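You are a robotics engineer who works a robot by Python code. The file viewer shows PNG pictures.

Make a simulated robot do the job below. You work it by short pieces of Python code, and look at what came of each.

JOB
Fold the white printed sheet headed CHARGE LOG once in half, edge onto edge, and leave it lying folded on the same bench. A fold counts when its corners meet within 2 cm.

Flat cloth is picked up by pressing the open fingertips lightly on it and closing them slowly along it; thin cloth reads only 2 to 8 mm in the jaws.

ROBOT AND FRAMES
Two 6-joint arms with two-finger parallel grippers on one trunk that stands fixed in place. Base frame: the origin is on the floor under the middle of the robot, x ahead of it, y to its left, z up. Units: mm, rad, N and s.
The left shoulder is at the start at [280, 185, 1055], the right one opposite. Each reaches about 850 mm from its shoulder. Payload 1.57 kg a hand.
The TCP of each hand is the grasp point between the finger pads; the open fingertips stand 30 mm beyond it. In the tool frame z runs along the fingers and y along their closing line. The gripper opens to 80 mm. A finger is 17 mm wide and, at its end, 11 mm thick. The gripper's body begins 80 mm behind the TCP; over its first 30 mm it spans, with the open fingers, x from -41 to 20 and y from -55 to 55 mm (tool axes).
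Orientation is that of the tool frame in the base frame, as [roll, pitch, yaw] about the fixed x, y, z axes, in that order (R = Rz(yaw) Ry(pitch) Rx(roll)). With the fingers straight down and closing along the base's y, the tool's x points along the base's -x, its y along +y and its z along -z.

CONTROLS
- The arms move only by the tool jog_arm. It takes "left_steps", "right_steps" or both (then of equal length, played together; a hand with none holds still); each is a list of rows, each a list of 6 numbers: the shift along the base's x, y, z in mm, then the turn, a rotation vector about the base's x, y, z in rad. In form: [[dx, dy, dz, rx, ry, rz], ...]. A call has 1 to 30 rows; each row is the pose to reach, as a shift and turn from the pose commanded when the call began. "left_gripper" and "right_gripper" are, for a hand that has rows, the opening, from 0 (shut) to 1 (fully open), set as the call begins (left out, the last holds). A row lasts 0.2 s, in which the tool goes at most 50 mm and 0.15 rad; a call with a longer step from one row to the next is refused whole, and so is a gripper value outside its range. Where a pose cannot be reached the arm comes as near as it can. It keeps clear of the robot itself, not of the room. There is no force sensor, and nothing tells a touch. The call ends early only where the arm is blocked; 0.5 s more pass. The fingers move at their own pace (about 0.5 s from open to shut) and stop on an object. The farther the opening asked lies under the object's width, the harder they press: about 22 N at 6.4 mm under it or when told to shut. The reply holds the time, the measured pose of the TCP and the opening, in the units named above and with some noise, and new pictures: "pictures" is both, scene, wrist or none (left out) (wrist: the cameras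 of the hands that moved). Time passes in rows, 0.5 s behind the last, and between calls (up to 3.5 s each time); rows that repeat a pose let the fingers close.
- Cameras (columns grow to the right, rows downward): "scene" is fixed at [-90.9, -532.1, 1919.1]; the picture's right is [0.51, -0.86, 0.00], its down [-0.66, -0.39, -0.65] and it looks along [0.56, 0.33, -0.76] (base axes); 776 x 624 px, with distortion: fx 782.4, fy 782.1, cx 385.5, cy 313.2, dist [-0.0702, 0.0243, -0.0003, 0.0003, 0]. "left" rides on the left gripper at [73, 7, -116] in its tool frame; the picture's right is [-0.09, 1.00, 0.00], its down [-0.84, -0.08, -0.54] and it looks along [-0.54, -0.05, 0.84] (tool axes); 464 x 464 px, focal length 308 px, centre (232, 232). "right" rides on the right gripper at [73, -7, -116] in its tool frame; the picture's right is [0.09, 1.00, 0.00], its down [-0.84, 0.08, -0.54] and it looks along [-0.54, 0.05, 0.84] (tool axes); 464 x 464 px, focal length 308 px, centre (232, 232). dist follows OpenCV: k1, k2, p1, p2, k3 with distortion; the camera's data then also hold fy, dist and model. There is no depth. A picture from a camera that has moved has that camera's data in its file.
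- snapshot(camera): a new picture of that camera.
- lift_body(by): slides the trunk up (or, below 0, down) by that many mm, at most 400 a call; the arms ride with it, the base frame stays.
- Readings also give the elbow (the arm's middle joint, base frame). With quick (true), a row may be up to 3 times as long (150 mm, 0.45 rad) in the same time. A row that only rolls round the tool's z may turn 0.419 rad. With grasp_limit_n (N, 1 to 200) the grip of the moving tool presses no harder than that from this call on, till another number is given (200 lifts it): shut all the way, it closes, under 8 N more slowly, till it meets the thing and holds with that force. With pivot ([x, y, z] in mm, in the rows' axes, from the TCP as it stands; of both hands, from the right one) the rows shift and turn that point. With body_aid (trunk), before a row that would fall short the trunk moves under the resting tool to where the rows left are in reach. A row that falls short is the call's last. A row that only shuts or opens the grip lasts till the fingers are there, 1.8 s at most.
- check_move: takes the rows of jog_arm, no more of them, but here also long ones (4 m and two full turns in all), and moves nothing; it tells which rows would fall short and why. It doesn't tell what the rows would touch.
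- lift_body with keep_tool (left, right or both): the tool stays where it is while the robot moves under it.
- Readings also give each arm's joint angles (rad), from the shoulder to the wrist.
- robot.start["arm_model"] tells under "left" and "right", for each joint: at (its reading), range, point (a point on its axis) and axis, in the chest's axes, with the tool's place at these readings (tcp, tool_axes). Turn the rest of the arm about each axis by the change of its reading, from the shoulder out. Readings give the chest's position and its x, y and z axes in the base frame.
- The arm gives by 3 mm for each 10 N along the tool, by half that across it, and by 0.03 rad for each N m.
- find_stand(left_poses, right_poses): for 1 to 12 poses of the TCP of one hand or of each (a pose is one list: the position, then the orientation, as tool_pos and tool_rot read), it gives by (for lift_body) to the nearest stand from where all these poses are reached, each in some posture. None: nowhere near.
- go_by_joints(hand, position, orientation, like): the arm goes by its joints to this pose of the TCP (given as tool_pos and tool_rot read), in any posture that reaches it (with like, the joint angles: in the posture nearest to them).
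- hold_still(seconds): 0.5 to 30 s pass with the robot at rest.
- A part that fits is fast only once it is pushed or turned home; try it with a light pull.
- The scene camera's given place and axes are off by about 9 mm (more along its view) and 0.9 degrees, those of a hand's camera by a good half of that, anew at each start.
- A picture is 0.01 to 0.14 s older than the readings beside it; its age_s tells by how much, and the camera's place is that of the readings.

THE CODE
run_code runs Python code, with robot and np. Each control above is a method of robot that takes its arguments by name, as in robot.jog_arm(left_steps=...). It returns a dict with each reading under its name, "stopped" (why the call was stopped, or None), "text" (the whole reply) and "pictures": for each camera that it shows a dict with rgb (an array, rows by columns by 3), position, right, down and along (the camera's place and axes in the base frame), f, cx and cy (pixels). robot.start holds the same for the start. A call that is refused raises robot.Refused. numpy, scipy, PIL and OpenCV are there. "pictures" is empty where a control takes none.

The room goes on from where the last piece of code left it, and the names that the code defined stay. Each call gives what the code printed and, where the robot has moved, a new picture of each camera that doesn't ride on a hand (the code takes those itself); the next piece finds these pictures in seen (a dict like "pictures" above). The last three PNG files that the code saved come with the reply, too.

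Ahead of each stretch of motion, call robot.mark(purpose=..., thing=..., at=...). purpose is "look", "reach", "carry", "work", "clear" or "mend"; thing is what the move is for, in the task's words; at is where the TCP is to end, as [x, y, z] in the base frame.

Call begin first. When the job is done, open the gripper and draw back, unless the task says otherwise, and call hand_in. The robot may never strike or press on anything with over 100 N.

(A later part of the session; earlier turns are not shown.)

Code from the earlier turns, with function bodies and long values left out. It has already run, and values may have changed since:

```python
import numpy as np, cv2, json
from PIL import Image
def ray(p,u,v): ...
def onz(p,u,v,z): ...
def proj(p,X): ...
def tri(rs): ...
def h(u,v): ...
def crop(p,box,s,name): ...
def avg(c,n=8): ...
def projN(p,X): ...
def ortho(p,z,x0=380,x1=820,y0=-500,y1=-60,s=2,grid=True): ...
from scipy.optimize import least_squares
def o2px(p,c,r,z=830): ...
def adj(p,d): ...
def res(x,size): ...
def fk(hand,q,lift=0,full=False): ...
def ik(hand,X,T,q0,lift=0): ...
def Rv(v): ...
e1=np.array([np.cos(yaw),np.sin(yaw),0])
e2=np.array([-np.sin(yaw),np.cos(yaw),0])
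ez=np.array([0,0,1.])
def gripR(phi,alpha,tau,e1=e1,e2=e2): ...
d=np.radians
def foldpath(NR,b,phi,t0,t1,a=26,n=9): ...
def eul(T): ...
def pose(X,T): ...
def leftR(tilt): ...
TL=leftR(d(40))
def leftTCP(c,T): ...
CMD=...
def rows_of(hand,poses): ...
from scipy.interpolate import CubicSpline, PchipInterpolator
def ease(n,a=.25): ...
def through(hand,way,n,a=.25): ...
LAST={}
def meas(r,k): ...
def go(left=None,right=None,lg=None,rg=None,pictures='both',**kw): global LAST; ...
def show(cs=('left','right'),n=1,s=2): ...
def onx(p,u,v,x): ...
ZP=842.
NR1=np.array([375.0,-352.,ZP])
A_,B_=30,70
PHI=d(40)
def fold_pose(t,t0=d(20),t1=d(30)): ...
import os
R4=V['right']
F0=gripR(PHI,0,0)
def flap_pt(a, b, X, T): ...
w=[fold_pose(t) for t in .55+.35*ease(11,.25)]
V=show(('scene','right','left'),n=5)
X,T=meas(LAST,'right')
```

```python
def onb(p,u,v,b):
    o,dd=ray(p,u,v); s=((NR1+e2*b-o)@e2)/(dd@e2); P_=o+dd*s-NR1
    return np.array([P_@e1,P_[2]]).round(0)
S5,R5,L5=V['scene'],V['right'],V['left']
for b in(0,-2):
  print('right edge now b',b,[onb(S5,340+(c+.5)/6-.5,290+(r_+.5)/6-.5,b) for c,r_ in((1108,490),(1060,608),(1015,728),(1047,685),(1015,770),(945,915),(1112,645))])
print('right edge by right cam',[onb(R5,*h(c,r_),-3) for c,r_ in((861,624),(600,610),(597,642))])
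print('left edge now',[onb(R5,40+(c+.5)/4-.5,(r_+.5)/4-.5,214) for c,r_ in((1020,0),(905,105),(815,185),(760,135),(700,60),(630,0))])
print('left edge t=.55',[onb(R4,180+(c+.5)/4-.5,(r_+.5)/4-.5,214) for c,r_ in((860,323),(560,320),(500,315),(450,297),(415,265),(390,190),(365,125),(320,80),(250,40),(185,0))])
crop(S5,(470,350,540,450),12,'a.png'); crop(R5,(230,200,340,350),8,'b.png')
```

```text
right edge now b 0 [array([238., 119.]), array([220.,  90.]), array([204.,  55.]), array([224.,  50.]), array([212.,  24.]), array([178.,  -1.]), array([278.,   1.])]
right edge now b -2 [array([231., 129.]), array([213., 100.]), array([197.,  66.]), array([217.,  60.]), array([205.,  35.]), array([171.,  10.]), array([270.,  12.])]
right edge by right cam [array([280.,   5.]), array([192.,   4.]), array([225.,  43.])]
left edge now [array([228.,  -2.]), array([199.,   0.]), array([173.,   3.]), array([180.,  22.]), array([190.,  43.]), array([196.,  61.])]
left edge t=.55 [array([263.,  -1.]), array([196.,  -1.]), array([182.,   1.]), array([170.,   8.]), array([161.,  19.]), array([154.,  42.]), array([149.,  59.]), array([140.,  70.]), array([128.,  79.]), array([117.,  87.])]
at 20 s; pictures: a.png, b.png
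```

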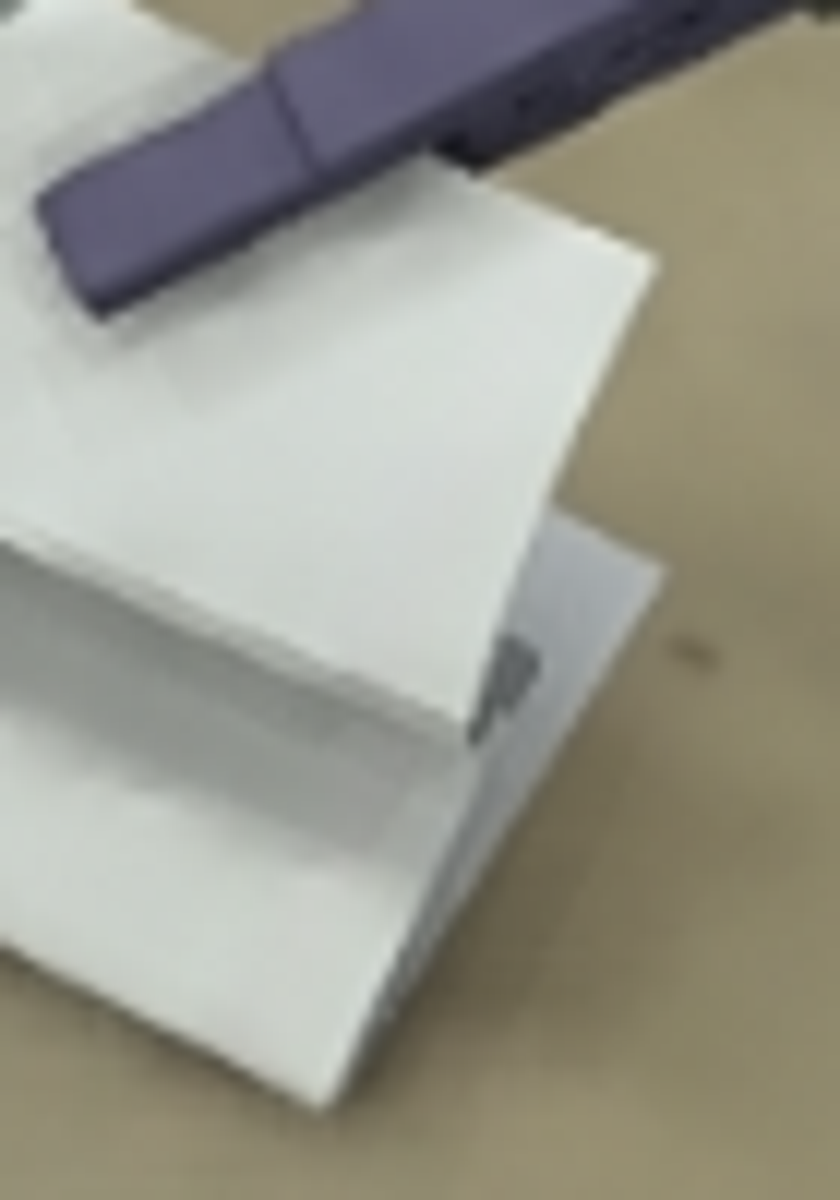

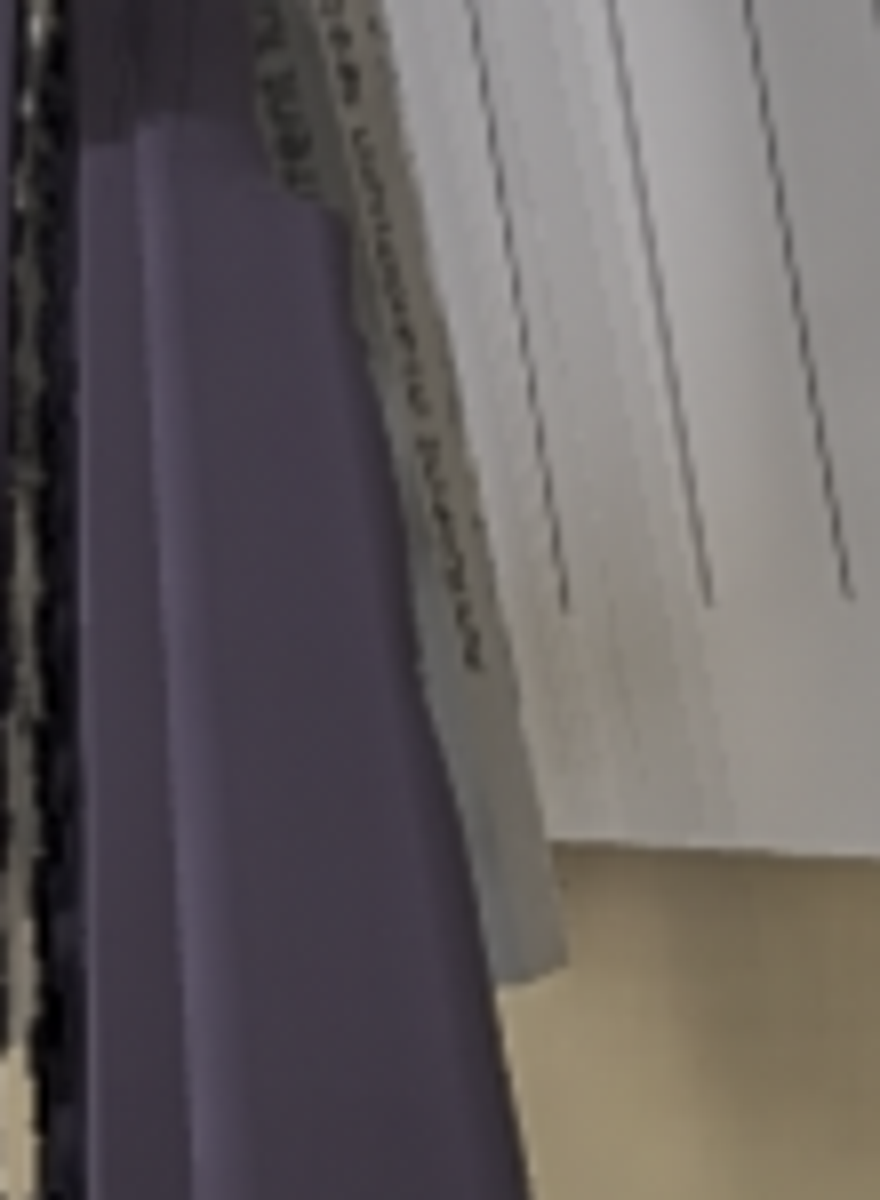

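```python
import time
class Sheet:
    def __init__(s,diag=0,Lg=60,model='sin',yld=None,mu=.5,nu=9,nb=7,ks=3e3,cb=0.02):
        s.nu,s.nb=nu,nb; s.hu,s.hb=.2794/(nu-1),.216/(nb-1); s.diag=diag
        I,J=np.meshgrid(range(nu),range(nb),indexing='ij'); s.uv=np.stack([I.ravel()*s.hu,J.ravel()*s.hb],1)
        s.x=np.c_[s.uv,np.zeros(nu*nb)]; s.v=np.zeros_like(s.x); n=len(s.x); s.n=n
        F=[]
        for i in range(nu-1):
            for j in range(nb-1):
                a,b,c,e=i*nb+j,(i+1)*nb+j,(i+1)*nb+j+1,i*nb+j+1
                dg=diag if diag<2 else (i+j+diag)%2
                F+=[(a,b,c),(a,c,e)] if dg==0 else [(a,b,e),(b,c,e)]
        s.F=np.array(F); E={}
        for f in F:
            for k in range(3): E[(f[k],f[(k+1)%3])]=f[(k+2)%3]
        s.E=np.array(sorted({tuple(sorted(e)) for e in E})); s.l0=np.linalg.norm(s.x[s.E[:,0]]-s.x[s.E[:,1]],axis=1)
        s.H=np.array([(a,b,E[(a,b)],E[(b,a)]) for a,b in E if a<b and (b,a) in E])
        le=np.linalg.norm(s.x[s.H[:,0]]-s.x[s.H[:,1]],axis=1); D=.08*9.81*(Lg/1e3)**3
        s.kb=D*le**2/(s.hu*s.hb); s.th0=np.zeros(len(s.H)); s.th=np.zeros(len(s.H))
        s.m=np.full(n,.08*.2794*.216/n); s.model,s.yld,s.mu,s.ks,s.cb=model,yld,mu,ks,cb; s.N=s.m*9.81
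    def bary(s,a,b):
        p=np.array([a,b])/1e3
        for f in s.F:
            w=np.linalg.solve(np.r_[s.uv[f].T,np.ones((1,3))],np.r_[p,1])
            if w.min()>-1e-6:
                W=np.zeros(s.n); W[f]=w; return W
    def ang(s,x):
        x0,x1,x2,x3=[x[s.H[:,k]] for k in range(4)]
        e=x1-x0; le=np.linalg.norm(e,axis=1,keepdims=True); n1=np.cross(e,x2-x0); n2=np.cross(x3-x0,e)
        a1=(n1*n1).sum(1,keepdims=True); a2=(n2*n2).sum(1,keepdims=True)
        th=np.arctan2((np.cross(n2,n1)*e/le).sum(1),(n1*n2).sum(1))
        th=s.th+(th-s.th+np.pi)%(2*np.pi)-np.pi
        g2=n1*le/a1; g3=n2*le/a2
        w2=((x2-x0)*e).sum(1,keepdims=True)/le**2; w3=((x3-x0)*e).sum(1,keepdims=True)/le**2
        return th,[-(1-w2)*g2-(1-w3)*g3,-w2*g2-w3*g3,g2,g3]
    def step(s,W,P,dt=.01,kc=3e3,its=2):
        n=s.n; xp=s.x; xt=xp+dt*s.v*.97; x=xt.copy(); ar=np.arange
        for it in range(its):
            md=s.m/dt**2; g=md[:,None]*(x-xt); g[:,2]+=s.m*9.81; dg=np.repeat(md,3).reshape(n,3).copy()
            pen=x[:,2]<0; g[pen,2]+=200*x[pen,2]; dg[pen,2]+=200
            dx=(x-xp)[:,:2]; cf=s.mu*s.N/np.maximum(np.linalg.norm(dx,axis=1),2e-5); g[:,:2]+=cf[:,None]*dx; dg[:,:2]+=cf[:,None]
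            g=g.ravel(); A=np.diag(dg.ravel())
            e=x[s.E[:,1]]-x[s.E[:,0]]; l=np.linalg.norm(e,axis=1); t=e/l[:,None]
            J=np.zeros((len(l),n,3)); J[ar(len(l)),s.E[:,1]]=t; J[ar(len(l)),s.E[:,0]]=-t; J=J.reshape(len(l),-1)
            g+=s.ks*J.T@(l-s.l0); A+=s.ks*J.T@J
            ten=np.abs(s.ks*(l-s.l0))/l; B=np.zeros((len(l),n)); B[ar(len(l)),s.E[:,1]]=1; B[ar(len(l)),s.E[:,0]]=-1
            K=B.T@(ten[:,None]*B)
            th,G=s.ang(x); J=np.zeros((len(th),n,3))
            for k in range(4): J[ar(len(th)),s.H[:,k]]=G[k]
            J=J.reshape(len(th),-1); q=th-s.th0
            M=s.kb*((np.sin(q) if s.model=='sin' else q)+s.cb*(th-s.th)/dt)+.02*np.sign(th)*np.maximum(0,np.abs(th)-3.05)
            g+=J.T@M; A+=J.T@((s.kb*(1+s.cb/dt)+.02*(np.abs(th)>3.05))[:,None]*J)
            if len(W): g+=kc*(W.T@(W@x-P)).ravel(); K=K+kc*W.T@W
            A+=np.kron(K,np.eye(3))
            x=x-np.linalg.solve(A,g).reshape(n,3)
        s.N=.5*s.N+.5*200*np.maximum(0,-x[:,2]); s.v=(x-xp)/dt; s.x=x; s.th=s.ang(x)[0]
        if s.yld: q=s.th-s.th0; s.th0=s.th0+np.sign(q)*np.maximum(0,np.abs(q)-s.yld)
    def edge(s,j): return (s.x.reshape(s.nu,s.nb,3)[:,j]*1e3).round(0)
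E3=np.stack([e1,e2,ez],1)
def toP(X): return E3.T@(X-NR1)/1e3
GP=[(A_+dz*np.cos(PHI)-dx*np.sin(PHI),B_+dz*np.sin(PHI)+dx*np.cos(PHI)) for dz,dx in((-3,6),(-3,-6),(-28,6),(-38,-6))]
PIN=[(205,199),(263,199)]
def run(sh,poses,nsub=20,pins=PIN,grip=GP):
    W=np.array([sh.bary(*p) for p in list(grip)+list(pins)])
    Pp=np.array([[a/1e3,b/1e3,0] for a,b in pins]).reshape(-1,3)
    for X,T in poses:
        P1=np.array([toP(flap_pt(a,b,X,T)) for a,b in grip]); P0=getattr(sh,'P',np.array([[a/1e3,b/1e3,0] for a,b in grip]))
        for k in range(nsub): sh.step(W,np.r_[P0+(P1-P0)*(k+1)/nsub,Pp])
        sh.P=P1
w1=[fold_pose(0)]*3+[fold_pose(t) for t in .55*ease(16,.2)]+[fold_pose(.55)]*4
w2=[fold_pose(t) for t in .55+.35*ease(11,.25)]+[fold_pose(.9)]*4
def prof(sh): return '\n   R '+' '.join('(%d,%d)'%(p[0],p[2]) for p in sh.edge(0)[:7])+'\n   L '+' '.join('(%d,%d|%d)'%(p[0],p[2],p[1]) for p in sh.edge(-1)[:7])
for diag in(0,1,2):
    t0=time.time(); sh=Sheet(diag=diag); run(sh,w1,10); print('diag',diag,'t=.55',prof(sh)); run(sh,w2,10); print(' t=.9',prof(sh),time.time()-t0)
```

```text
diag 0 t=.55 
   R (141,144) (134,109) (125,76) (124,41) (142,11) (175,0) (210,0)
   L (143,143|216) (134,110|216) (126,76|216) (124,41|216) (141,10|216) (175,0|216) (210,0|216)
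 t=.9 
   R (245,104) (215,86) (183,71) (155,51) (144,18) (175,1) (210,0)
   L (270,44|207) (236,42|211) (201,38|214) (167,32|217) (141,9|216) (175,0|216) (210,0|216) 1.077500581741333
diag 1 t=.55 
   R (142,144) (136,109) (129,75) (124,40) (141,10) (175,0) (209,0)
   L (129,145|216) (122,111|215) (119,76|215) (123,42|216) (142,13|216) (175,0|216) (210,0|216)
 t=.9 
   R (251,95) (221,77) (191,59) (162,40) (142,11) (175,0) (210,0)
   L (252,86|216) (218,76|216) (185,66|215) (155,49|215) (143,16|216) (175,0|216) (210,0|216) 0.9717350006103516
diag 2 t=.55 
   R (141,144) (135,109) (126,76) (124,41) (141,10) (175,0) (210,0)
   L (130,145|216) (124,111|215) (120,76|215) (124,41|216) (142,12|216) (175,0|216) (210,0|216)
 t=.9 
   R (244,105) (215,87) (183,71) (155,50) (144,17) (175,0) (210,0)
   L (266,61|213) (232,53|214) (198,46|216) (165,36|217) (141,10|216) (175,0|216) (210,0|216) 0.9723019599914551
at 20 s; pictures: none, as the robot has not moved
```

```python
for b in(-1,-2,-3): print('obs right edge t=.55',b,[onb(S5,370+(c+.5)/6-.5,330+(r_+.5)/6-.5,b) for c,r_ in((765,455),(730,620),(752,540),(780,550),(765,672))])
def trial(label,dl=(0,0,0),**kw):
    sh=Sheet(**kw); out=label+' '+str(kw)
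    run(sh,w1[:3],10)
    off=lambda w:[(X+E3@np.array(dl),T) for X,T in w]
    run(sh,off(w1[3:]),10); out+=prof(sh); run(sh,off(w2),10); print(out+prof(sh)); return sh
for diag in(0,1):
    trial('soft',diag=diag,Lg=35)
    trial('plastic',diag=diag,Lg=70,model='lin',yld=.1)
    trial('visc',diag=diag,Lg=60,cb=2.)
    trial('shear+',dl=(0,4,0),diag=diag)
    trial('shear-',dl=(0,-4,0),diag=diag)
```

```text
obs right edge t=.55 -1 [array([138., 155.]), array([137.,  84.]), array([141., 114.]), array([165.,  78.]), array([174.,   7.])]
obs right edge t=.55 -2 [array([135., 159.]), array([134.,  89.]), array([138., 119.]), array([162.,  83.]), array([171.,  12.])]
obs right edge t=.55 -3 [array([132., 164.]), array([131.,  94.]), array([135., 124.]), array([159.,  88.]), array([167.,  18.])]
soft {'diag': 0, 'Lg': 35}
   R (142,144) (136,109) (130,75) (127,40) (141,8) (175,0) (210,0)
   L (204,40|143) (186,47|173) (163,50|199) (134,41|216) (140,7|216) (175,0|216) (210,0|216)
   R (254,90) (224,73) (197,50) (170,28) (142,8) (176,0) (210,0)
   L (255,0|182) (226,14|196) (196,27|208) (163,34|216) (140,7|215) (175,1|216) (209,0|216)
plastic {'diag': 0, 'Lg': 70, 'model': 'lin', 'yld': 0.1}
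   R (140,144) (135,109) (130,75) (130,40) (140,6) (175,0) (210,0)
   L (139,144|216) (136,109|216) (133,75|216) (131,40|216) (140,6|216) (175,0|216) (210,0|216)
   R (250,95) (221,76) (192,57) (164,36) (141,9) (175,0) (210,0)
   L (267,60|212) (234,47|213) (200,38|214) (166,31|216) (140,8|216) (175,0|216) (210,0|216)
visc {'diag': 0, 'Lg': 60, 'cb': 2.0}
   R (141,144) (134,110) (126,76) (123,41) (142,11) (175,0) (210,0)
   L (132,145|216) (127,111|216) (123,76|216) (124,41|216) (142,11|216) (175,0|216) (210,0|216)
   R (247,101) (217,83) (184,73) (153,57) (147,23) (175,1) (209,0)
   L (261,71|214) (227,62|215) (193,56|216) (159,48|217) (144,17|216) (175,0|216) (210,0|216)
shear+ {'diag': 0}
   R (144,144) (135,110) (116,80) (118,46) (143,21) (175,7) (209,1)
   L (155,139|219) (145,106|219) (135,72|219) (130,38|218) (140,4|216) (175,0|216) (210,0|216)
   R (246,102) (216,85) (183,73) (154,53) (143,20) (174,4) (209,0)
   L (271,42|210) (237,35|213) (203,27|215) (170,18|217) (140,0|216) (175,0|216) (210,0|216)
shear- {'diag': 0}
   R (145,143) (141,108) (138,73) (137,39) (141,4) (175,0) (210,0)
   L (117,150|209) (115,115|210) (115,80|212) (122,46|213) (144,18|215) (175,2|216) (209,0|216)
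   R (253,90) (223,71) (193,53) (163,36) (141,9) (175,0) (210,0)
   L (270,54|206) (235,52|209) (200,49|212) (166,42|215) (143,16|216) (175,0|216) (210,0|216)
soft {'diag': 1, 'Lg': 35}
   R (144,143) (137,109) (131,75) (128,40) (140,7) (175,0) (210,0)
   L (145,143|216) (138,109|216) (130,75|216) (127,40|216) (141,8|216) (175,0|216) (210,0|216)
   R (258,82) (226,68) (196,51) (165,35) (141,9) (175,0) (210,0)
   L (272,15|189) (239,20|199) (205,24|208) (172,30|215) (142,12|216) (175,0|216) (210,0|216)
plastic {'diag': 1, 'Lg': 70, 'model': 'lin', 'yld': 0.1}
   R (141,144) (135,109) (132,75) (132,40) (140,6) (175,0) (210,0)
   L (137,144|216) (135,109|216) (133,75|216) (133,40|216) (140,5|216) (175,0|216) (210,0|216)
   R (251,94) (221,76) (192,57) (164,36) (141,9) (175,0) (210,0)
   L (261,70|215) (227,61|215) (193,53|216) (162,38|216) (141,9|216) (175,0|216) (210,0|216)
visc {'diag': 1, 'Lg': 60, 'cb': 2.0}
   R (142,144) (137,109) (128,75) (124,41) (141,10) (174,0) (209,0)
   L (127,146|215) (121,111|215) (117,77|215) (122,42|216) (143,14|216) (175,0|216) (210,0|216)
   R (247,101) (218,82) (188,64) (156,51) (144,18) (174,0) (209,0)
   L (252,89|216) (218,82|215) (184,73|215) (155,55|215) (147,21|216) (175,0|216) (210,0|216)
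shear+ {'diag': 1}
   R (142,143) (135,109) (128,75) (162,68) (170,34) (177,0) (212,0)
   L (90,161|198) (106,130|202) (123,100|206) (140,69|209) (157,39|212) (176,10|215) (209,-1|216)
   R (255,89) (229,66) (213,35) (239,16) (207,26) (177,12) (210,0)
   L (252,167|150) (236,141|167) (222,112|181) (208,83|193) (194,52|205) (182,21|214) (209,-2|216)
shear- {'diag': 1}
   R (147,143) (142,108) (137,74) (135,39) (141,4) (175,0) (210,0)
   L (120,150|210) (112,116|210) (111,81|211) (123,48|213) (145,21|215) (175,2|216) (209,0|216)
   R (255,87) (225,70) (195,51) (167,30) (141,7) (175,0) (210,0)
   L (255,86|212) (221,81|212) (186,74|212) (156,57|212) (147,23|215) (175,1|216) (210,0|216)
at 20 s; pictures: none, as the robot has not moved
```

```python
import copy
def world(sh): return (NR1+sh.x*1e3@E3.T).reshape(sh.nu,sh.nb,3)
def pl_dist(pts,poly):
    a,b=poly[:-1],poly[1:]; out=[]
    for p in pts:
        t=np.clip(((p-a)*(b-a)).sum(1)/((b-a)**2).sum(1),0,1); out.append(np.linalg.norm(a+t[:,None]*(b-a)-p,axis=1).min())
    return np.array(out)
def pj(p,X): return np.stack(projN(p,X),-1)
def cr(pts,o,s): return (np.array(pts,float)+.5)/s-.5+o
def cost1(sh):
    W=world(sh); r=list(np.linalg.norm(pj(S5,W[[0,2,3,5],0])-cr([(765,455),(730,620),(780,550),(765,672)],(370,330),6),axis=1)*1.5)
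    r+=list(pl_dist(cr([(489,290),(487,220),(470,130),(440,55),(413,0)],(0,0),2),pj(R4,W[0]))*.5)
    r+=list(pl_dist(cr([(500,315),(450,297),(415,265),(390,190),(365,125),(320,80),(250,40),(185,0)],(180,0),4),pj(R4,W[:,-1]))*.8)
    return np.array(r)
def cost2(sh):
    W=world(sh); r=list(np.linalg.norm(pj(S5,W[[0,2,3,5],0])-cr([(1108,490),(1015,728),(1047,685),(945,915)],(340,290),6),axis=1)*1.5)
    r+=[np.linalg.norm(pj(R5,W[3,0])-np.array(h(597,642)))*.6]
    r+=list(pl_dist(cr([(793,600),(783,495),(745,410),(660,345),(450,305),(230,190),(55,0)],(40,0),4),pj(R5,W[0]))*.5)
    r+=list(pl_dist(cr([(815,185),(760,135),(700,60),(630,0)],(40,0),4),pj(R5,W[:,-1]))*.7)
    r+=list(pl_dist(cr([(715,465),(668,440),(660,200),(652,0)],(0,0),2),pj(L5,W[:,-1]))*.4)
    return np.array(r)
def gripmat(da,db,rot):
    c,s_=np.cos(rot),np.sin(rot)
    return [(A_+da+c*(a-A_)-s_*(b-B_),B_+db+s_*(a-A_)+c*(b-B_)) for a,b in GP]
def run2(sh,poses,nsub=10,pins=PIN,Pp=None):
    W=np.array([sh.bary(max(a,0),b) for a,b in sh.gm]+[sh.bary(*p) for p in pins])
    if Pp is None: Pp=np.array([[a/1e3,b/1e3,0] for a,b in pins]).reshape(-1,3)
    for X,T in poses:
        P1=np.array([toP(flap_pt(a,b,X,T)) for a,b in GP]); P0=getattr(sh,'P',np.array([[a/1e3,b/1e3,0] for a,b in sh.gm]))
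        for k in range(nsub): sh.step(W,np.r_[P0+(P1-P0)*(k+1)/nsub,Pp],dt=.2/nsub)
        sh.P=P1
GP=[(A_+dz*np.cos(PHI)-dx*np.sin(PHI),B_+dz*np.sin(PHI)+dx*np.cos(PHI)) for dz,dx in((-3,6),(-3,-6),(-24,6),(-30,-6))]
def simulate(par):
    sh=Sheet(diag=par['diag'],Lg=par['Lg'],model=par['model'],yld=par['yld'],ks=par['ks'],cb=par['cb']); sh.gm=gripmat(par['da'],par['db'],par['rot'])
    run2(sh,w1); c1=cost1(sh); run2(sh,w2); c2=cost2(sh)
    return np.sqrt(np.mean(c1**2)),np.sqrt(np.mean(c2**2)),sh
rng=np.random.default_rng(0); RES=[]; t0=time.time()
while time.time()-t0<50:
    m=rng.integers(3)
    par=dict(diag=int(rng.choice([1,1,1,1,2,3])),Lg=rng.uniform(50,90),model='sin' if m==0 else 'lin',yld=rng.uniform(.3,1.2) if m==2 else None,ks=10**rng.uniform(2.5,4),cb=10**rng.uniform(-2,-.5),da=rng.uniform(-1,3),db=rng.uniform(-5,2),rot=d(rng.uniform(-3,3)))
    c1,c2,sh=simulate(par); RES.append((c1+c2,c1,c2,par,sh))
RES.sort(key=lambda z:z[0]); print(len(RES))
fmt=lambda p:{k:(round(float(v),3) if isinstance(v,float) else v) for k,v in p.items()}
for z in RES[:8]: print(np.round(z[:3],1),fmt(z[3]),prof(z[4]))
```

```text
47
[38.2 16.5 21.7] {'diag': 1, 'Lg': 69.554, 'model': 'lin', 'yld': None, 'ks': 9219.205, 'cb': 0.146, 'da': 0.235, 'db': -3.111, 'rot': 0.038} 
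   R (254,94) (224,76) (194,58) (168,35) (142,12) (175,0) (210,0)
   L (217,132|209) (192,107|209) (168,82|210) (147,54|211) (144,19|215) (175,2|216) (210,0|216)
[46.  15.8 30.2] {'diag': 1, 'Lg': 63.196, 'model': 'sin', 'yld': None, 'ks': 8232.214, 'cb': 0.02, 'da': 1.049, 'db': -4.832, 'rot': -0.035} 
   R (251,88) (221,69) (193,49) (164,29) (137,7) (172,2) (207,1)
   L (240,114|216) (206,105|214) (173,95|212) (142,78|211) (161,48|212) (181,20|214) (209,-1|215)
[53.8 17.2 36.6] {'diag': 1, 'Lg': 82.53, 'model': 'lin', 'yld': 1.197, 'ks': 1061.285, 'cb': 0.018, 'da': 0.567, 'db': 0.271, 'rot': -0.006} 
   R (248,100) (219,81) (190,62) (157,49) (144,17) (174,0) (209,0)
   L (248,100|215) (214,92|214) (181,80|214) (154,58|215) (149,24|216) (175,0|216) (210,0|216)
[54.  17.5 36.5] {'diag': 1, 'Lg': 85.953, 'model': 'sin', 'yld': None, 'ks': 425.617, 'cb': 0.111, 'da': 0.312, 'db': -3.772, 'rot': 0.018} 
   R (250,99) (221,80) (192,61) (160,46) (143,16) (174,0) (209,0)
   L (241,100|220) (208,88|218) (176,75|216) (150,52|216) (145,18|216) (175,0|216) (210,0|216)
[54.1 16.8 37.3] {'diag': 1, 'Lg': 83.653, 'model': 'sin', 'yld': None, 'ks': 398.139, 'cb': 0.033, 'da': 0.721, 'db': 1.762, 'rot': 0.007} 
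   R (249,100) (219,82) (188,65) (158,48) (144,16) (175,0) (210,0)
   L (251,97|214) (217,89|213) (183,78|213) (155,57|214) (147,23|216) (175,1|216) (210,0|216)
[54.1 17.1 37. ] {'diag': 1, 'Lg': 88.905, 'model': 'lin', 'yld': None, 'ks': 6837.594, 'cb': 0.171, 'da': 0.92, 'db': -3.373, 'rot': 0.032} 
   R (251,101) (222,82) (193,62) (160,50) (145,19) (175,0) (209,0)
   L (243,99|219) (210,91|217) (177,80|216) (150,57|215) (147,22|216) (175,0|216) (210,0|216)
[54.3 16.1 38.2] {'diag': 1, 'Lg': 74.615, 'model': 'lin', 'yld': None, 'ks': 1189.916, 'cb': 0.313, 'da': 2.923, 'db': -0.201, 'rot': 0.016} 
   R (250,103) (221,85) (191,67) (159,52) (146,20) (175,0) (210,0)
   L (252,95|216) (218,88|215) (184,79|215) (156,59|215) (149,24|216) (175,1|216) (210,0|216)
[54.6 17.6 37.1] {'diag': 1, 'Lg': 81.431, 'model': 'lin', 'yld': None, 'ks': 1324.292, 'cb': 0.126, 'da': 1.845, 'db': 1.524, 'rot': -0.04} 
   R (247,100) (217,82) (190,60) (156,52) (144,19) (174,0) (209,0)
   L (253,100|213) (220,91|213) (187,80|214) (159,59|215) (150,25|216) (175,0|216) (210,0|216)
at 20 s; pictures: none, as the robot has not moved
```

```python
t0=time.time()
while time.time()-t0<100:
    m=rng.integers(3)
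    par=dict(diag=1,Lg=rng.uniform(45,80),model='sin' if m==0 else 'lin',yld=rng.uniform(.3,1.2) if m==2 else None,ks=10**rng.uniform(3.3,4.3),cb=10**rng.uniform(-2,-.5),da=rng.uniform(-1,3),db=rng.uniform(-9,-2),rot=d(rng.uniform(-4,4)))
    c1,c2,sh=simulate(par); RES.append((c1+c2,c1,c2,par,sh))
RES.sort(key=lambda z:z[0]); print(len(RES))
for z in RES[:10]: print(np.round(z[:3],1),fmt(z[3]),prof(z[4]))
```

```text
149
[37.2 16.6 20.5] {'diag': 1, 'Lg': 49.035, 'model': 'sin', 'yld': None, 'ks': 9315.447, 'cb': 0.01, 'da': -0.269, 'db': -6.054, 'rot': -0.017} 
   R (251,93) (225,70) (238,38) (241,3) (206,7) (172,15) (203,0)
   L (212,135|191) (235,110|198) (256,83|205) (231,58|209) (205,35|213) (178,14|217) (210,-2|216)
[38.1 21.2 16.9] {'diag': 1, 'Lg': 56.893, 'model': 'lin', 'yld': 0.3, 'ks': 6060.907, 'cb': 0.082, 'da': -0.628, 'db': -7.305, 'rot': 0.042} 
   R (250,100) (222,80) (231,46) (239,13) (205,18) (174,2) (209,0)
   L (205,131|196) (214,97|202) (226,65|208) (238,33|214) (207,16|215) (175,2|216) (210,0|216)
[38.2 16.5 21.7] {'diag': 1, 'Lg': 69.554, 'model': 'lin', 'yld': None, 'ks': 9219.205, 'cb': 0.146, 'da': 0.235, 'db': -3.111, 'rot': 0.038} 
   R (254,94) (224,76) (194,58) (168,35) (142,12) (175,0) (210,0)
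   L (217,132|209) (192,107|209) (168,82|210) (147,54|211) (144,19|215) (175,2|216) (210,0|216)
[39.7 14.6 25.1] {'diag': 1, 'Lg': 77.7, 'model': 'lin', 'yld': 0.696, 'ks': 11845.577, 'cb': 0.056, 'da': -0.267, 'db': -6.929, 'rot': 0.01} 
   R (243,104) (222,76) (200,49) (172,27) (184,-3) (219,0) (252,10)
   L (209,140|213) (178,125|210) (144,123|200) (156,90|204) (169,57|207) (185,25|209) (207,-1|213)
[40.2 17.1 23.1] {'diag': 1, 'Lg': 71.516, 'model': 'lin', 'yld': 0.922, 'ks': 16329.546, 'cb': 0.171, 'da': -0.284, 'db': -3.762, 'rot': -0.058} 
   R (246,95) (221,70) (233,38) (241,3) (206,3) (173,15) (204,0)
   L (221,137|194) (239,108|200) (257,79|206) (232,55|210) (205,34|214) (178,12|217) (210,-2|216)
[41.7 15.7 26. ] {'diag': 1, 'Lg': 76.816, 'model': 'lin', 'yld': 0.567, 'ks': 5357.227, 'cb': 0.071, 'da': 0.419, 'db': -5.805, 'rot': 0.014} 
   R (269,74) (244,51) (219,26) (202,-1) (167,-2) (201,5) (235,8)
   L (224,132|213) (190,130|206) (156,123|199) (160,89|201) (169,55|205) (182,23|209) (208,-1|214)
[42. 15. 27.] {'diag': 1, 'Lg': 71.211, 'model': 'lin', 'yld': 0.902, 'ks': 5362.542, 'cb': 0.016, 'da': 1.655, 'db': -3.75, 'rot': -0.047} 
   R (255,80) (226,61) (197,41) (168,21) (140,1) (175,0) (206,15)
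   L (234,120|211) (201,108|210) (168,99|208) (140,78|209) (159,48|211) (180,20|212) (208,-1|215)
[42.8 12.7 30.1] {'diag': 1, 'Lg': 60.257, 'model': 'lin', 'yld': 0.842, 'ks': 14126.293, 'cb': 0.027, 'da': 0.07, 'db': -8.654, 'rot': -0.033} 
   R (251,91) (227,66) (232,31) (230,-3) (195,-1) (182,31) (203,15)
   L (251,150|193) (268,120|198) (248,92|203) (226,65|207) (204,38|212) (179,15|217) (210,-2|216)
[43.  19.1 23.9] {'diag': 1, 'Lg': 47.36, 'model': 'sin', 'yld': None, 'ks': 11837.626, 'cb': 0.171, 'da': 0.593, 'db': -6.941, 'rot': -0.031} 
   R (254,85) (228,62) (202,37) (173,21) (145,1) (179,4) (213,12)
   L (226,154|151) (208,126|162) (191,97|173) (173,69|183) (156,40|193) (176,14|205) (207,3|215)
[43.3 14.6 28.7] {'diag': 1, 'Lg': 57.77, 'model': 'sin', 'yld': None, 'ks': 2418.452, 'cb': 0.097, 'da': 1.866, 'db': -6.394, 'rot': -0.04} 
   R (250,97) (225,73) (229,38) (229,3) (204,27) (169,32) (204,28)
   L (295,141|177) (273,114|186) (252,88|194) (229,62|202) (206,37|209) (179,16|216) (209,-2|216)
at 20 s; pictures: none, as the robot has not moved
```

```python
sh0=Sheet(diag=1,Lg=60); sh0.gm=gripmat(0,0,0)
Rp=[(245,104),(220,82),(197,65),(226,46),(200,24),(175,0),(210,0),(245,0),(279,0)]
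Lp=[(190,150,175),(195,120,190),(197,90,203),(196,62,212),(184,33,215),(175,0,216),(210,0,216),(245,0,216),(279,0,216)]
xi=np.array([[(1-j/6)*np.array([Rp[i][0],0,Rp[i][1]])+j/6*np.array([Lp[i][0],Lp[i][2],Lp[i][1]]) for j in range(7)] for i in range(9)]).reshape(-1,3)
Wg=np.array([sh0.bary(max(a,0),b) for a,b in sh0.gm]); Xc,Tc=meas(LAST,'right'); Pg=np.array([toP(flap_pt(a,b,Xc,Tc)) for a,b in GP])*1e3
flat=np.c_[sh0.uv*1e3,np.zeros(63)]
def fres(v):
    x=v.reshape(-1,3); sh0.x=x/1e3; sh0.th[:]=0
    l=np.linalg.norm(x[sh0.E[:,0]]-x[sh0.E[:,1]],axis=1)-sh0.l0*1e3
    return np.r_[l*6,sh0.ang(x)[0]*3,cost2(sh0),((Wg@x-Pg)*.7).ravel(),((x-flat)[42:]*1.).ravel(),(x-flat)[35:42,2]*.3]
s_=least_squares(fres,xi.ravel(),max_nfev=60); xf=s_.x.reshape(-1,3); fres(s_.x)
print('img',cost2(sh0).round(1),'grip',(Wg@xf-Pg).round(1),prof(sh0))
print(np.round(xf.reshape(9,7,3)[:6],0).astype(int).tolist())
def over(p,sh,name,s=2):
    im=cv2.resize(p['rgb'],None,fx=s,fy=s,interpolation=cv2.INTER_CUBIC); q=(pj(p,world(sh).reshape(-1,3))+.5)*s
    for a,b in sh.E: cv2.line(im,tuple(int(v) for v in q[a]),tuple(int(v) for v in q[b]),(255,0,0),1)
    Image.fromarray(im).save(name)
over(R5,sh0,'a.png'); over(L5,sh0,'b.png')
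```

```text
img [0.8 0.7 0.8 2.5 2.9 1.1 3.6 4.1 3.6 3.4 3.3 0.  2.  0.1 3.1 0.5 3.4 0.6
 0.1 0. ] grip [[ 1.   0.5 -0.9]
 [ 1.   0.4  0.4]
 [ 1.8  1.9 -0.5]
 [ 2.2  1.9  0.6]] 
   R (253,99) (219,91) (198,63) (227,44) (204,18) (175,-1) (210,-1)
   L (228,163|179) (214,133|192) (207,102|205) (201,68|213) (184,38|214) (174,4|215) (209,0|216)
[[[253, 5, 99], [252, 41, 96], [253, 76, 87], [246, 110, 95], [239, 124, 128], [222, 146, 150], [228, 179, 163]], [[219, 4, 91], [220, 39, 82], [223, 72, 70], [213, 96, 95], [216, 131, 103], [205, 159, 122], [214, 192, 133]], [[198, -2, 63], [193, 33, 60], [190, 69, 60], [190, 104, 69], [192, 139, 79], [197, 172, 91], [207, 205, 102]], [[227, 0, 44], [225, 36, 46], [223, 72, 48], [219, 108, 50], [215, 144, 54], [210, 179, 59], [201, 213, 68]], [[204, 1, 18], [197, 35, 25], [194, 71, 29], [190, 107, 31], [186, 142, 34], [183, 178, 36], [184, 214, 38]], [[175, -1, -1], [175, 35, -2], [175, 71, -1], [175, 108, 0], [175, 144, 1], [175, 180, 3], [174, 215, 4]]]
at 20 s; pictures: a.png, b.png
```

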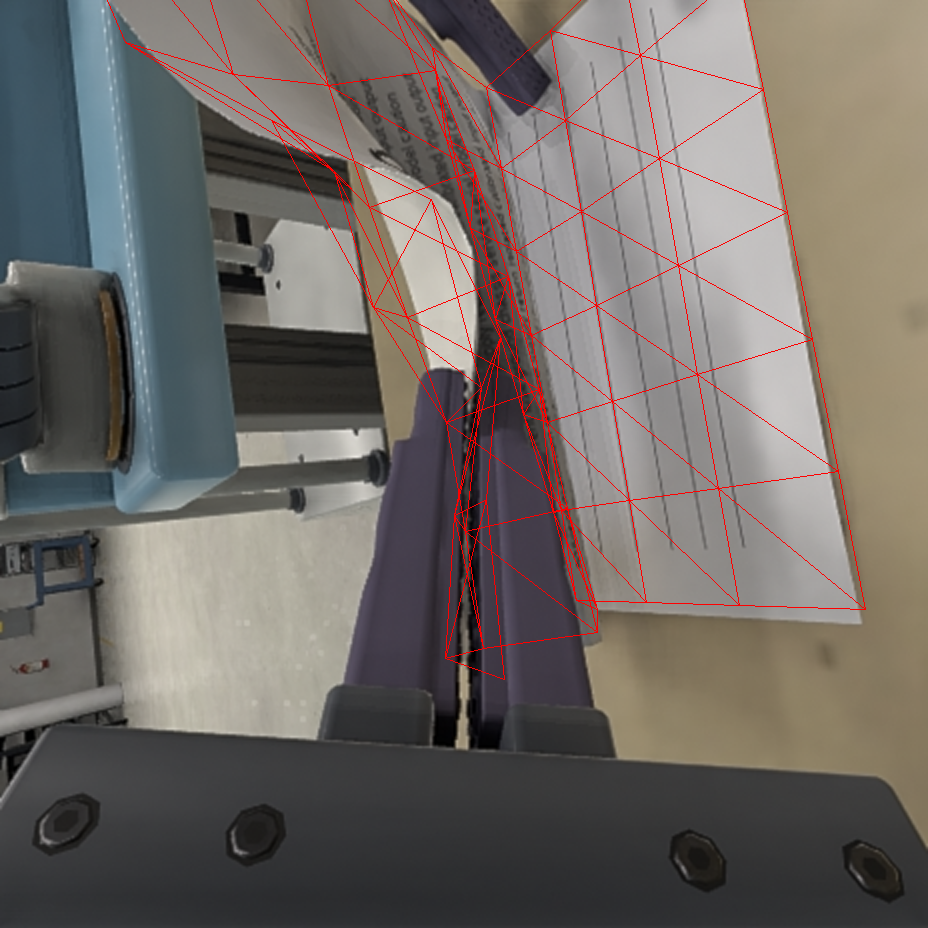

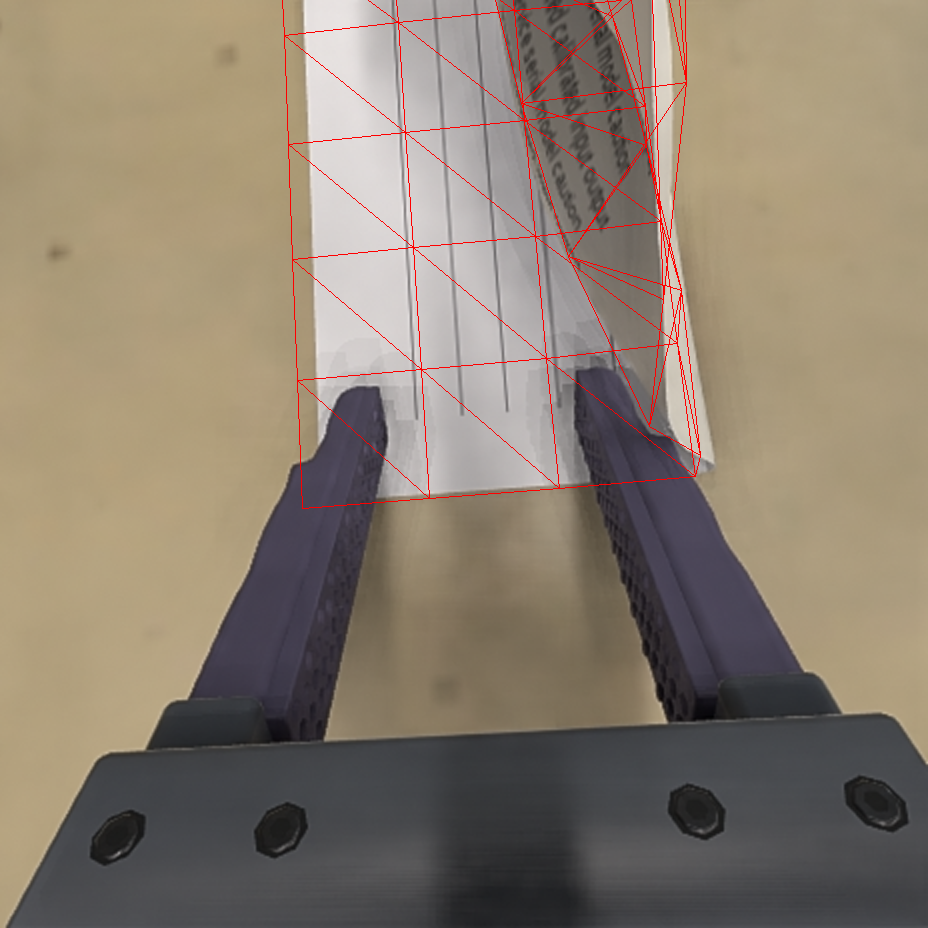

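```python
def from_fit(**kw):
    sh=Sheet(diag=1,ks=8e3,**kw); sh.x=xf/1e3; sh.x[:,2]=np.maximum(sh.x[:,2],0); sh.th=sh.ang(sh.x)[0]; sh.gm=gripmat(0,0,0)
    if sh.yld: sh.th0=np.sign(sh.th)*np.maximum(0,np.abs(sh.th)-sh.yld)
    sh.P=Wg@sh.x; return sh
def tp(u,w,al,tau=0,b=None):
    T=gripR(PHI,d(al),d(tau)); tip=NR1+e1*u+e2*(B_ if b is None else b)+ez*w
    return tip-30*T[:,2],T
def seg(keys,n,a=.25):
    K=np.array(keys,float); dl=np.maximum(np.linalg.norm(np.diff(K[:,:2],axis=0),axis=1)/20,np.abs(np.diff(K[:,2]))/6)+1e-6
    k=np.r_[0,np.cumsum(dl)]; k/=k[-1]
    return [tp(*v) for v in PchipInterpolator(k,K)(np.clip(ease(n,a),0,1))]
def prof2(sh): return '\n   R '+' '.join('(%d,%d)'%(p[0],p[2]) for p in sh.edge(0))+' b=%d'%sh.edge(0)[-1,1]+'\n   L '+' '.join('(%d,%d|%d)'%(p[0],p[2],p[1]) for p in sh.edge(-1))
now=(227,74,162,-19.2); print(tp(*now)[0],CMD['right'][0])
for kw in(dict(model='sin',mu=.4),dict(model='lin',mu=.8),dict(model='lin',yld=.7,mu=.5)):
    sh=from_fit(**kw); run2(sh,[CMD['right']]*5); print(kw,'pinned',prof2(sh))
    run2(sh,[CMD['right']]*6,pins=[]); print(' unpinned',prof2(sh))
    run2(sh,seg([now,(195,125,125,-5),(140,142,90,0)],12)+[tp(140,142,90)]*3,pins=[]); print(' up',prof2(sh))
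    run2(sh,seg([(140,142,90,0),(115,112,80,0)],5)+[tp(115,112,80)]*3,pins=[]); print(' down',prof2(sh))
```

```text
[ 621.21264443 -308.56381303  932.08972754] [ 620.04801732 -308.5241609   932.98698406]
{'model': 'sin', 'mu': 0.4} pinned 
   R (252,93) (222,75) (192,57) (163,37) (141,10) (175,0) (210,0) (245,0) (279,0) b=0
   L (257,78|216) (224,66|216) (191,56|216) (158,43|216) (142,12|216) (175,0|216) (210,0|216) (244,0|216) (279,0|216)
 unpinned 
   R (250,95) (220,78) (191,59) (162,40) (142,11) (175,0) (210,0) (245,0) (280,0) b=-2
   L (258,75|216) (225,62|215) (193,49|215) (161,35|215) (141,6|214) (175,0|214) (210,0|214) (245,0|214) (280,0|214)
 up 
   R (140,172) (140,137) (140,102) (142,67) (151,34) (176,9) (209,0) (244,0) (279,0) b=-5
   L (136,172|216) (136,137|216) (138,102|216) (144,68|216) (160,36|216) (186,13|215) (219,2|214) (254,0|212) (289,0|211)
 down 
   R (110,142) (116,107) (120,73) (124,38) (142,8) (176,0) (211,0) (246,0) (281,0) b=-5
   L (103,141|216) (107,106|216) (113,72|216) (127,39|216) (151,15|216) (184,2|215) (219,0|213) (254,0|212) (288,0|211)
{'model': 'lin', 'mu': 0.8} pinned 
   R (248,99) (218,81) (188,63) (156,50) (144,17) (175,0) (210,0) (244,0) (279,0) b=0
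   L (253,85|216) (219,79|216) (185,72|215) (154,54|215) (146,20|216) (175,0|216) (210,0|216) (244,0|216) (279,0|216)
 unpinned 
   R (248,99) (218,82) (188,63) (156,50) (144,17) (174,0) (209,0) (244,0) (279,0) b=-1
   L (253,85|216) (219,79|216) (185,72|215) (154,54|215) (147,20|216) (175,0|216) (210,0|216) (245,0|216) (280,0|215)
 up 
   R (141,172) (140,137) (141,102) (142,67) (151,34) (175,8) (209,0) (244,0) (279,0) b=-1
   L (130,172|216) (130,137|216) (132,102|216) (138,68|216) (153,36|216) (179,13|216) (212,1|216) (247,0|215) (282,0|215)
 down 
   R (110,142) (116,107) (120,73) (123,38) (141,8) (175,0) (210,0) (245,0) (280,0) b=-1
   L (99,140|215) (101,106|215) (107,71|215) (120,39|216) (145,14|216) (177,1|216) (212,0|216) (247,0|215) (282,0|215)
{'model': 'lin', 'yld': 0.7, 'mu': 0.5} pinned 
   R (249,97) (219,80) (189,62) (222,51) (200,24) (175,0) (209,0) (244,0) (279,0) b=0
   L (244,134|203) (217,112|208) (197,84|214) (217,55|216) (194,29|216) (175,0|216) (210,0|216) (244,0|216) (279,0|216)
 unpinned 
   R (250,97) (219,79) (189,61) (222,50) (200,23) (174,0) (209,0) (244,0) (279,0) b=0
   L (244,133|203) (217,112|208) (197,84|214) (217,55|216) (193,29|216) (174,0|216) (209,0|216) (244,0|216) (279,0|216)
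 up 
   R (140,172) (140,137) (134,103) (165,87) (160,52) (157,17) (191,10) (226,3) (260,0) b=-7
   L (144,173|215) (143,138|216) (141,103|216) (163,76|215) (162,41|213) (162,6|211) (196,1|210) (231,0|209) (266,0|208)
 down 
   R (110,142) (116,107) (115,72) (150,70) (151,35) (151,0) (186,0) (221,0) (255,0) b=-7
   L (93,142|214) (104,109|215) (119,78|216) (153,69|215) (160,35|215) (163,0|215) (198,0|213) (233,0|211) (268,0|209)
at 20 s; pictures: none, as the robot has not moved
```

```python
XLp=CMD['left'][0].copy()
robot.mark(purpose='mend',thing='white printed sheet headed CHARGE LOG',at=[float(v) for v in XLp+[0,0,8]])
r=go(left=[(XLp+[0,0,z],TL) for z in(2,5,8)],pictures='none')
V=show(n=2)
```

```text
left t 21.2 [ 614.7 -148.4  873.8] err [-0.   0.9 -2.2] [-0.002  0.001 -0.002] open 50.0 [-0.508, 0.654, 0.0, 2.033, 1.447, 0.618, 0.74]
right t 21.2 [ 620.7 -307.8  932.1] err [ 0.7  0.7 -0.9] [-0.004 -0.     0.   ] open 1.7 [0.513, 0.962, 0.0, 1.3, 0.279, 1.845, 1.59]
at 21 s; pictures: scene, left.png, right.png
```

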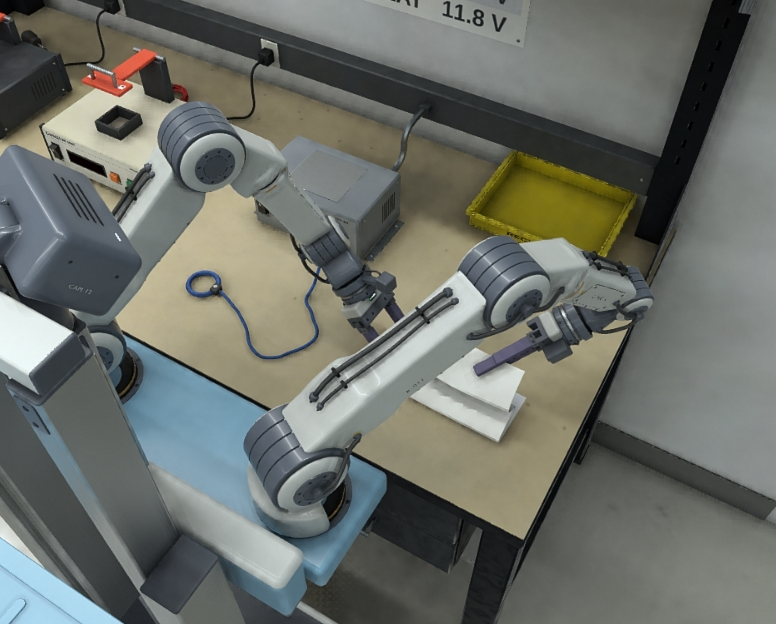

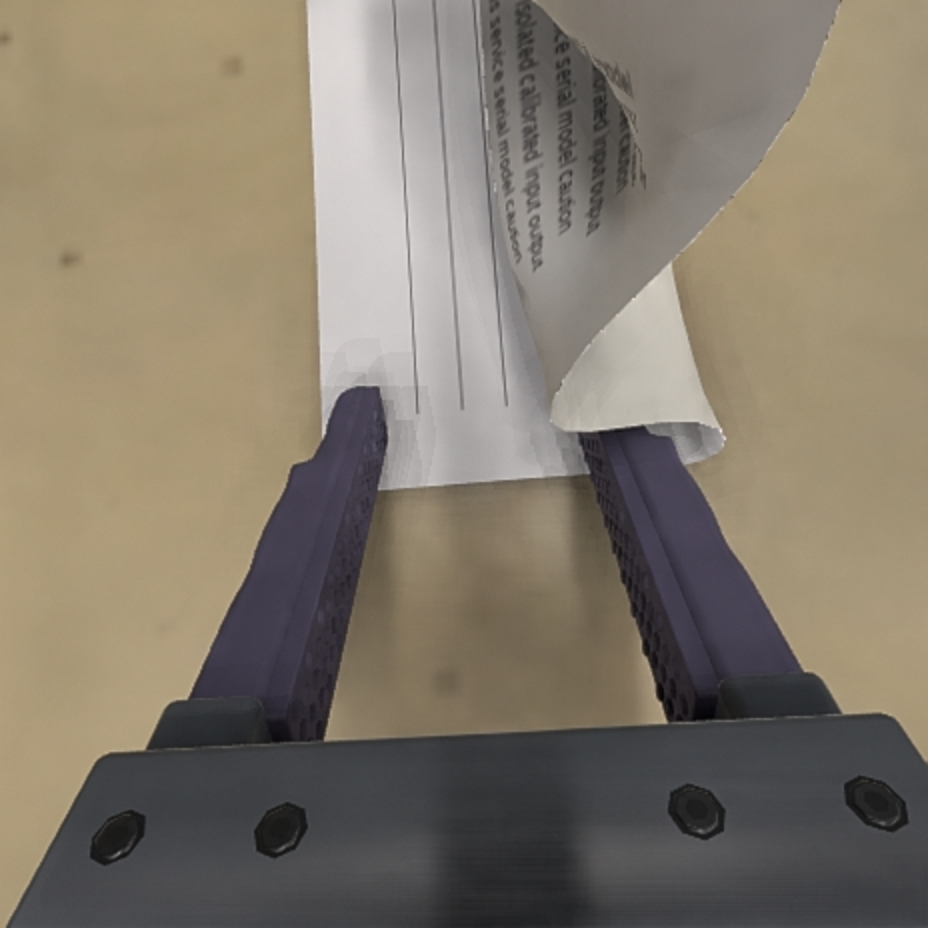

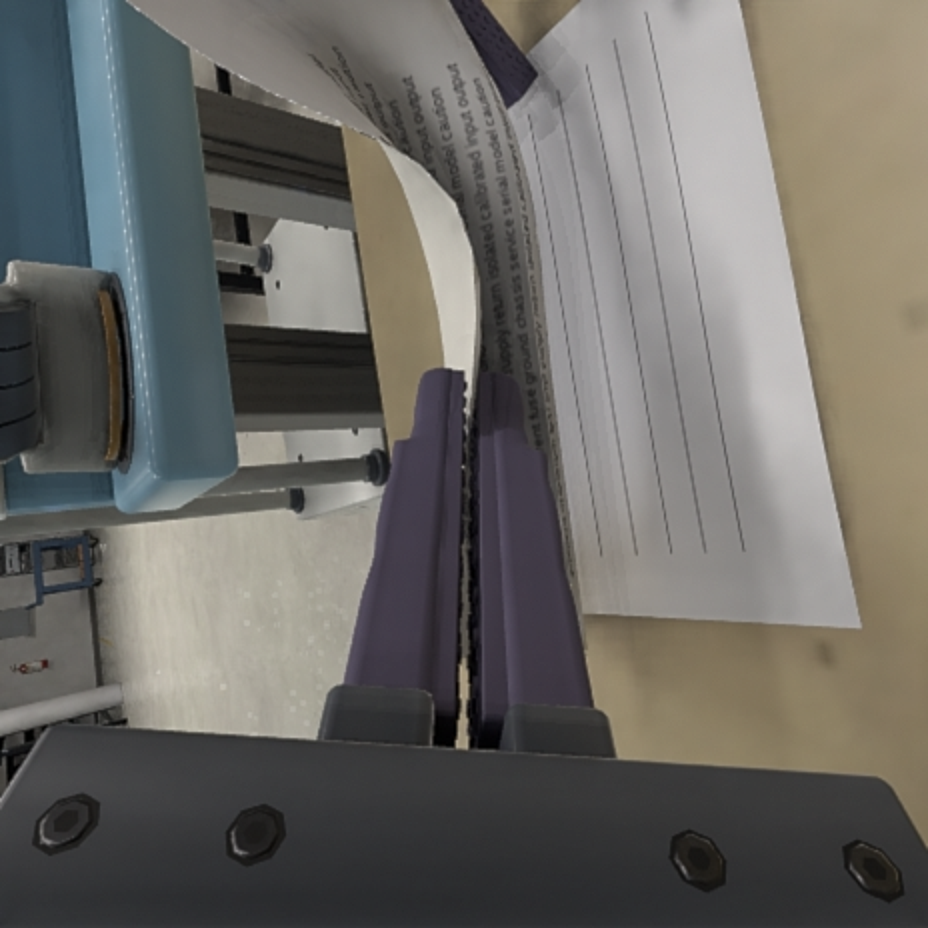

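```python
w=seg([now,(195,122,128,-5),(135,143,88,0)],14)
print(robot.check_move(right_steps=rows_of('right',w))['text'])
robot.mark(purpose='mend',thing='white printed sheet headed CHARGE LOG',at=[float(v) for v in w[-1][0]])
r=go(right=w,pictures='none')
V=show(('scene','left','right'),n=3); os.remove('scene.png'); crop(V['scene'],(340,290,560,470),5,'a.png')
```

```text
every row is in reach
left t 24.4 [ 614.6 -148.6  873.9] err [-0.1  0.7 -2.1] [-0.005  0.002  0.   ] open 50.0 [-0.508, 0.656, 0.0, 2.033, 1.447, 0.618, 0.742]
right t 24.4 [ 511.4 -305.9 1008.9] err [ 0.6 -0.   0.9] [ 0.001  0.004 -0.001] open 1.7 [0.878, 0.25, 0.0, 2.117, 0.475, 1.347, 0.469]
at 24 s; pictures: scene, left.png, right.png, a.png
```

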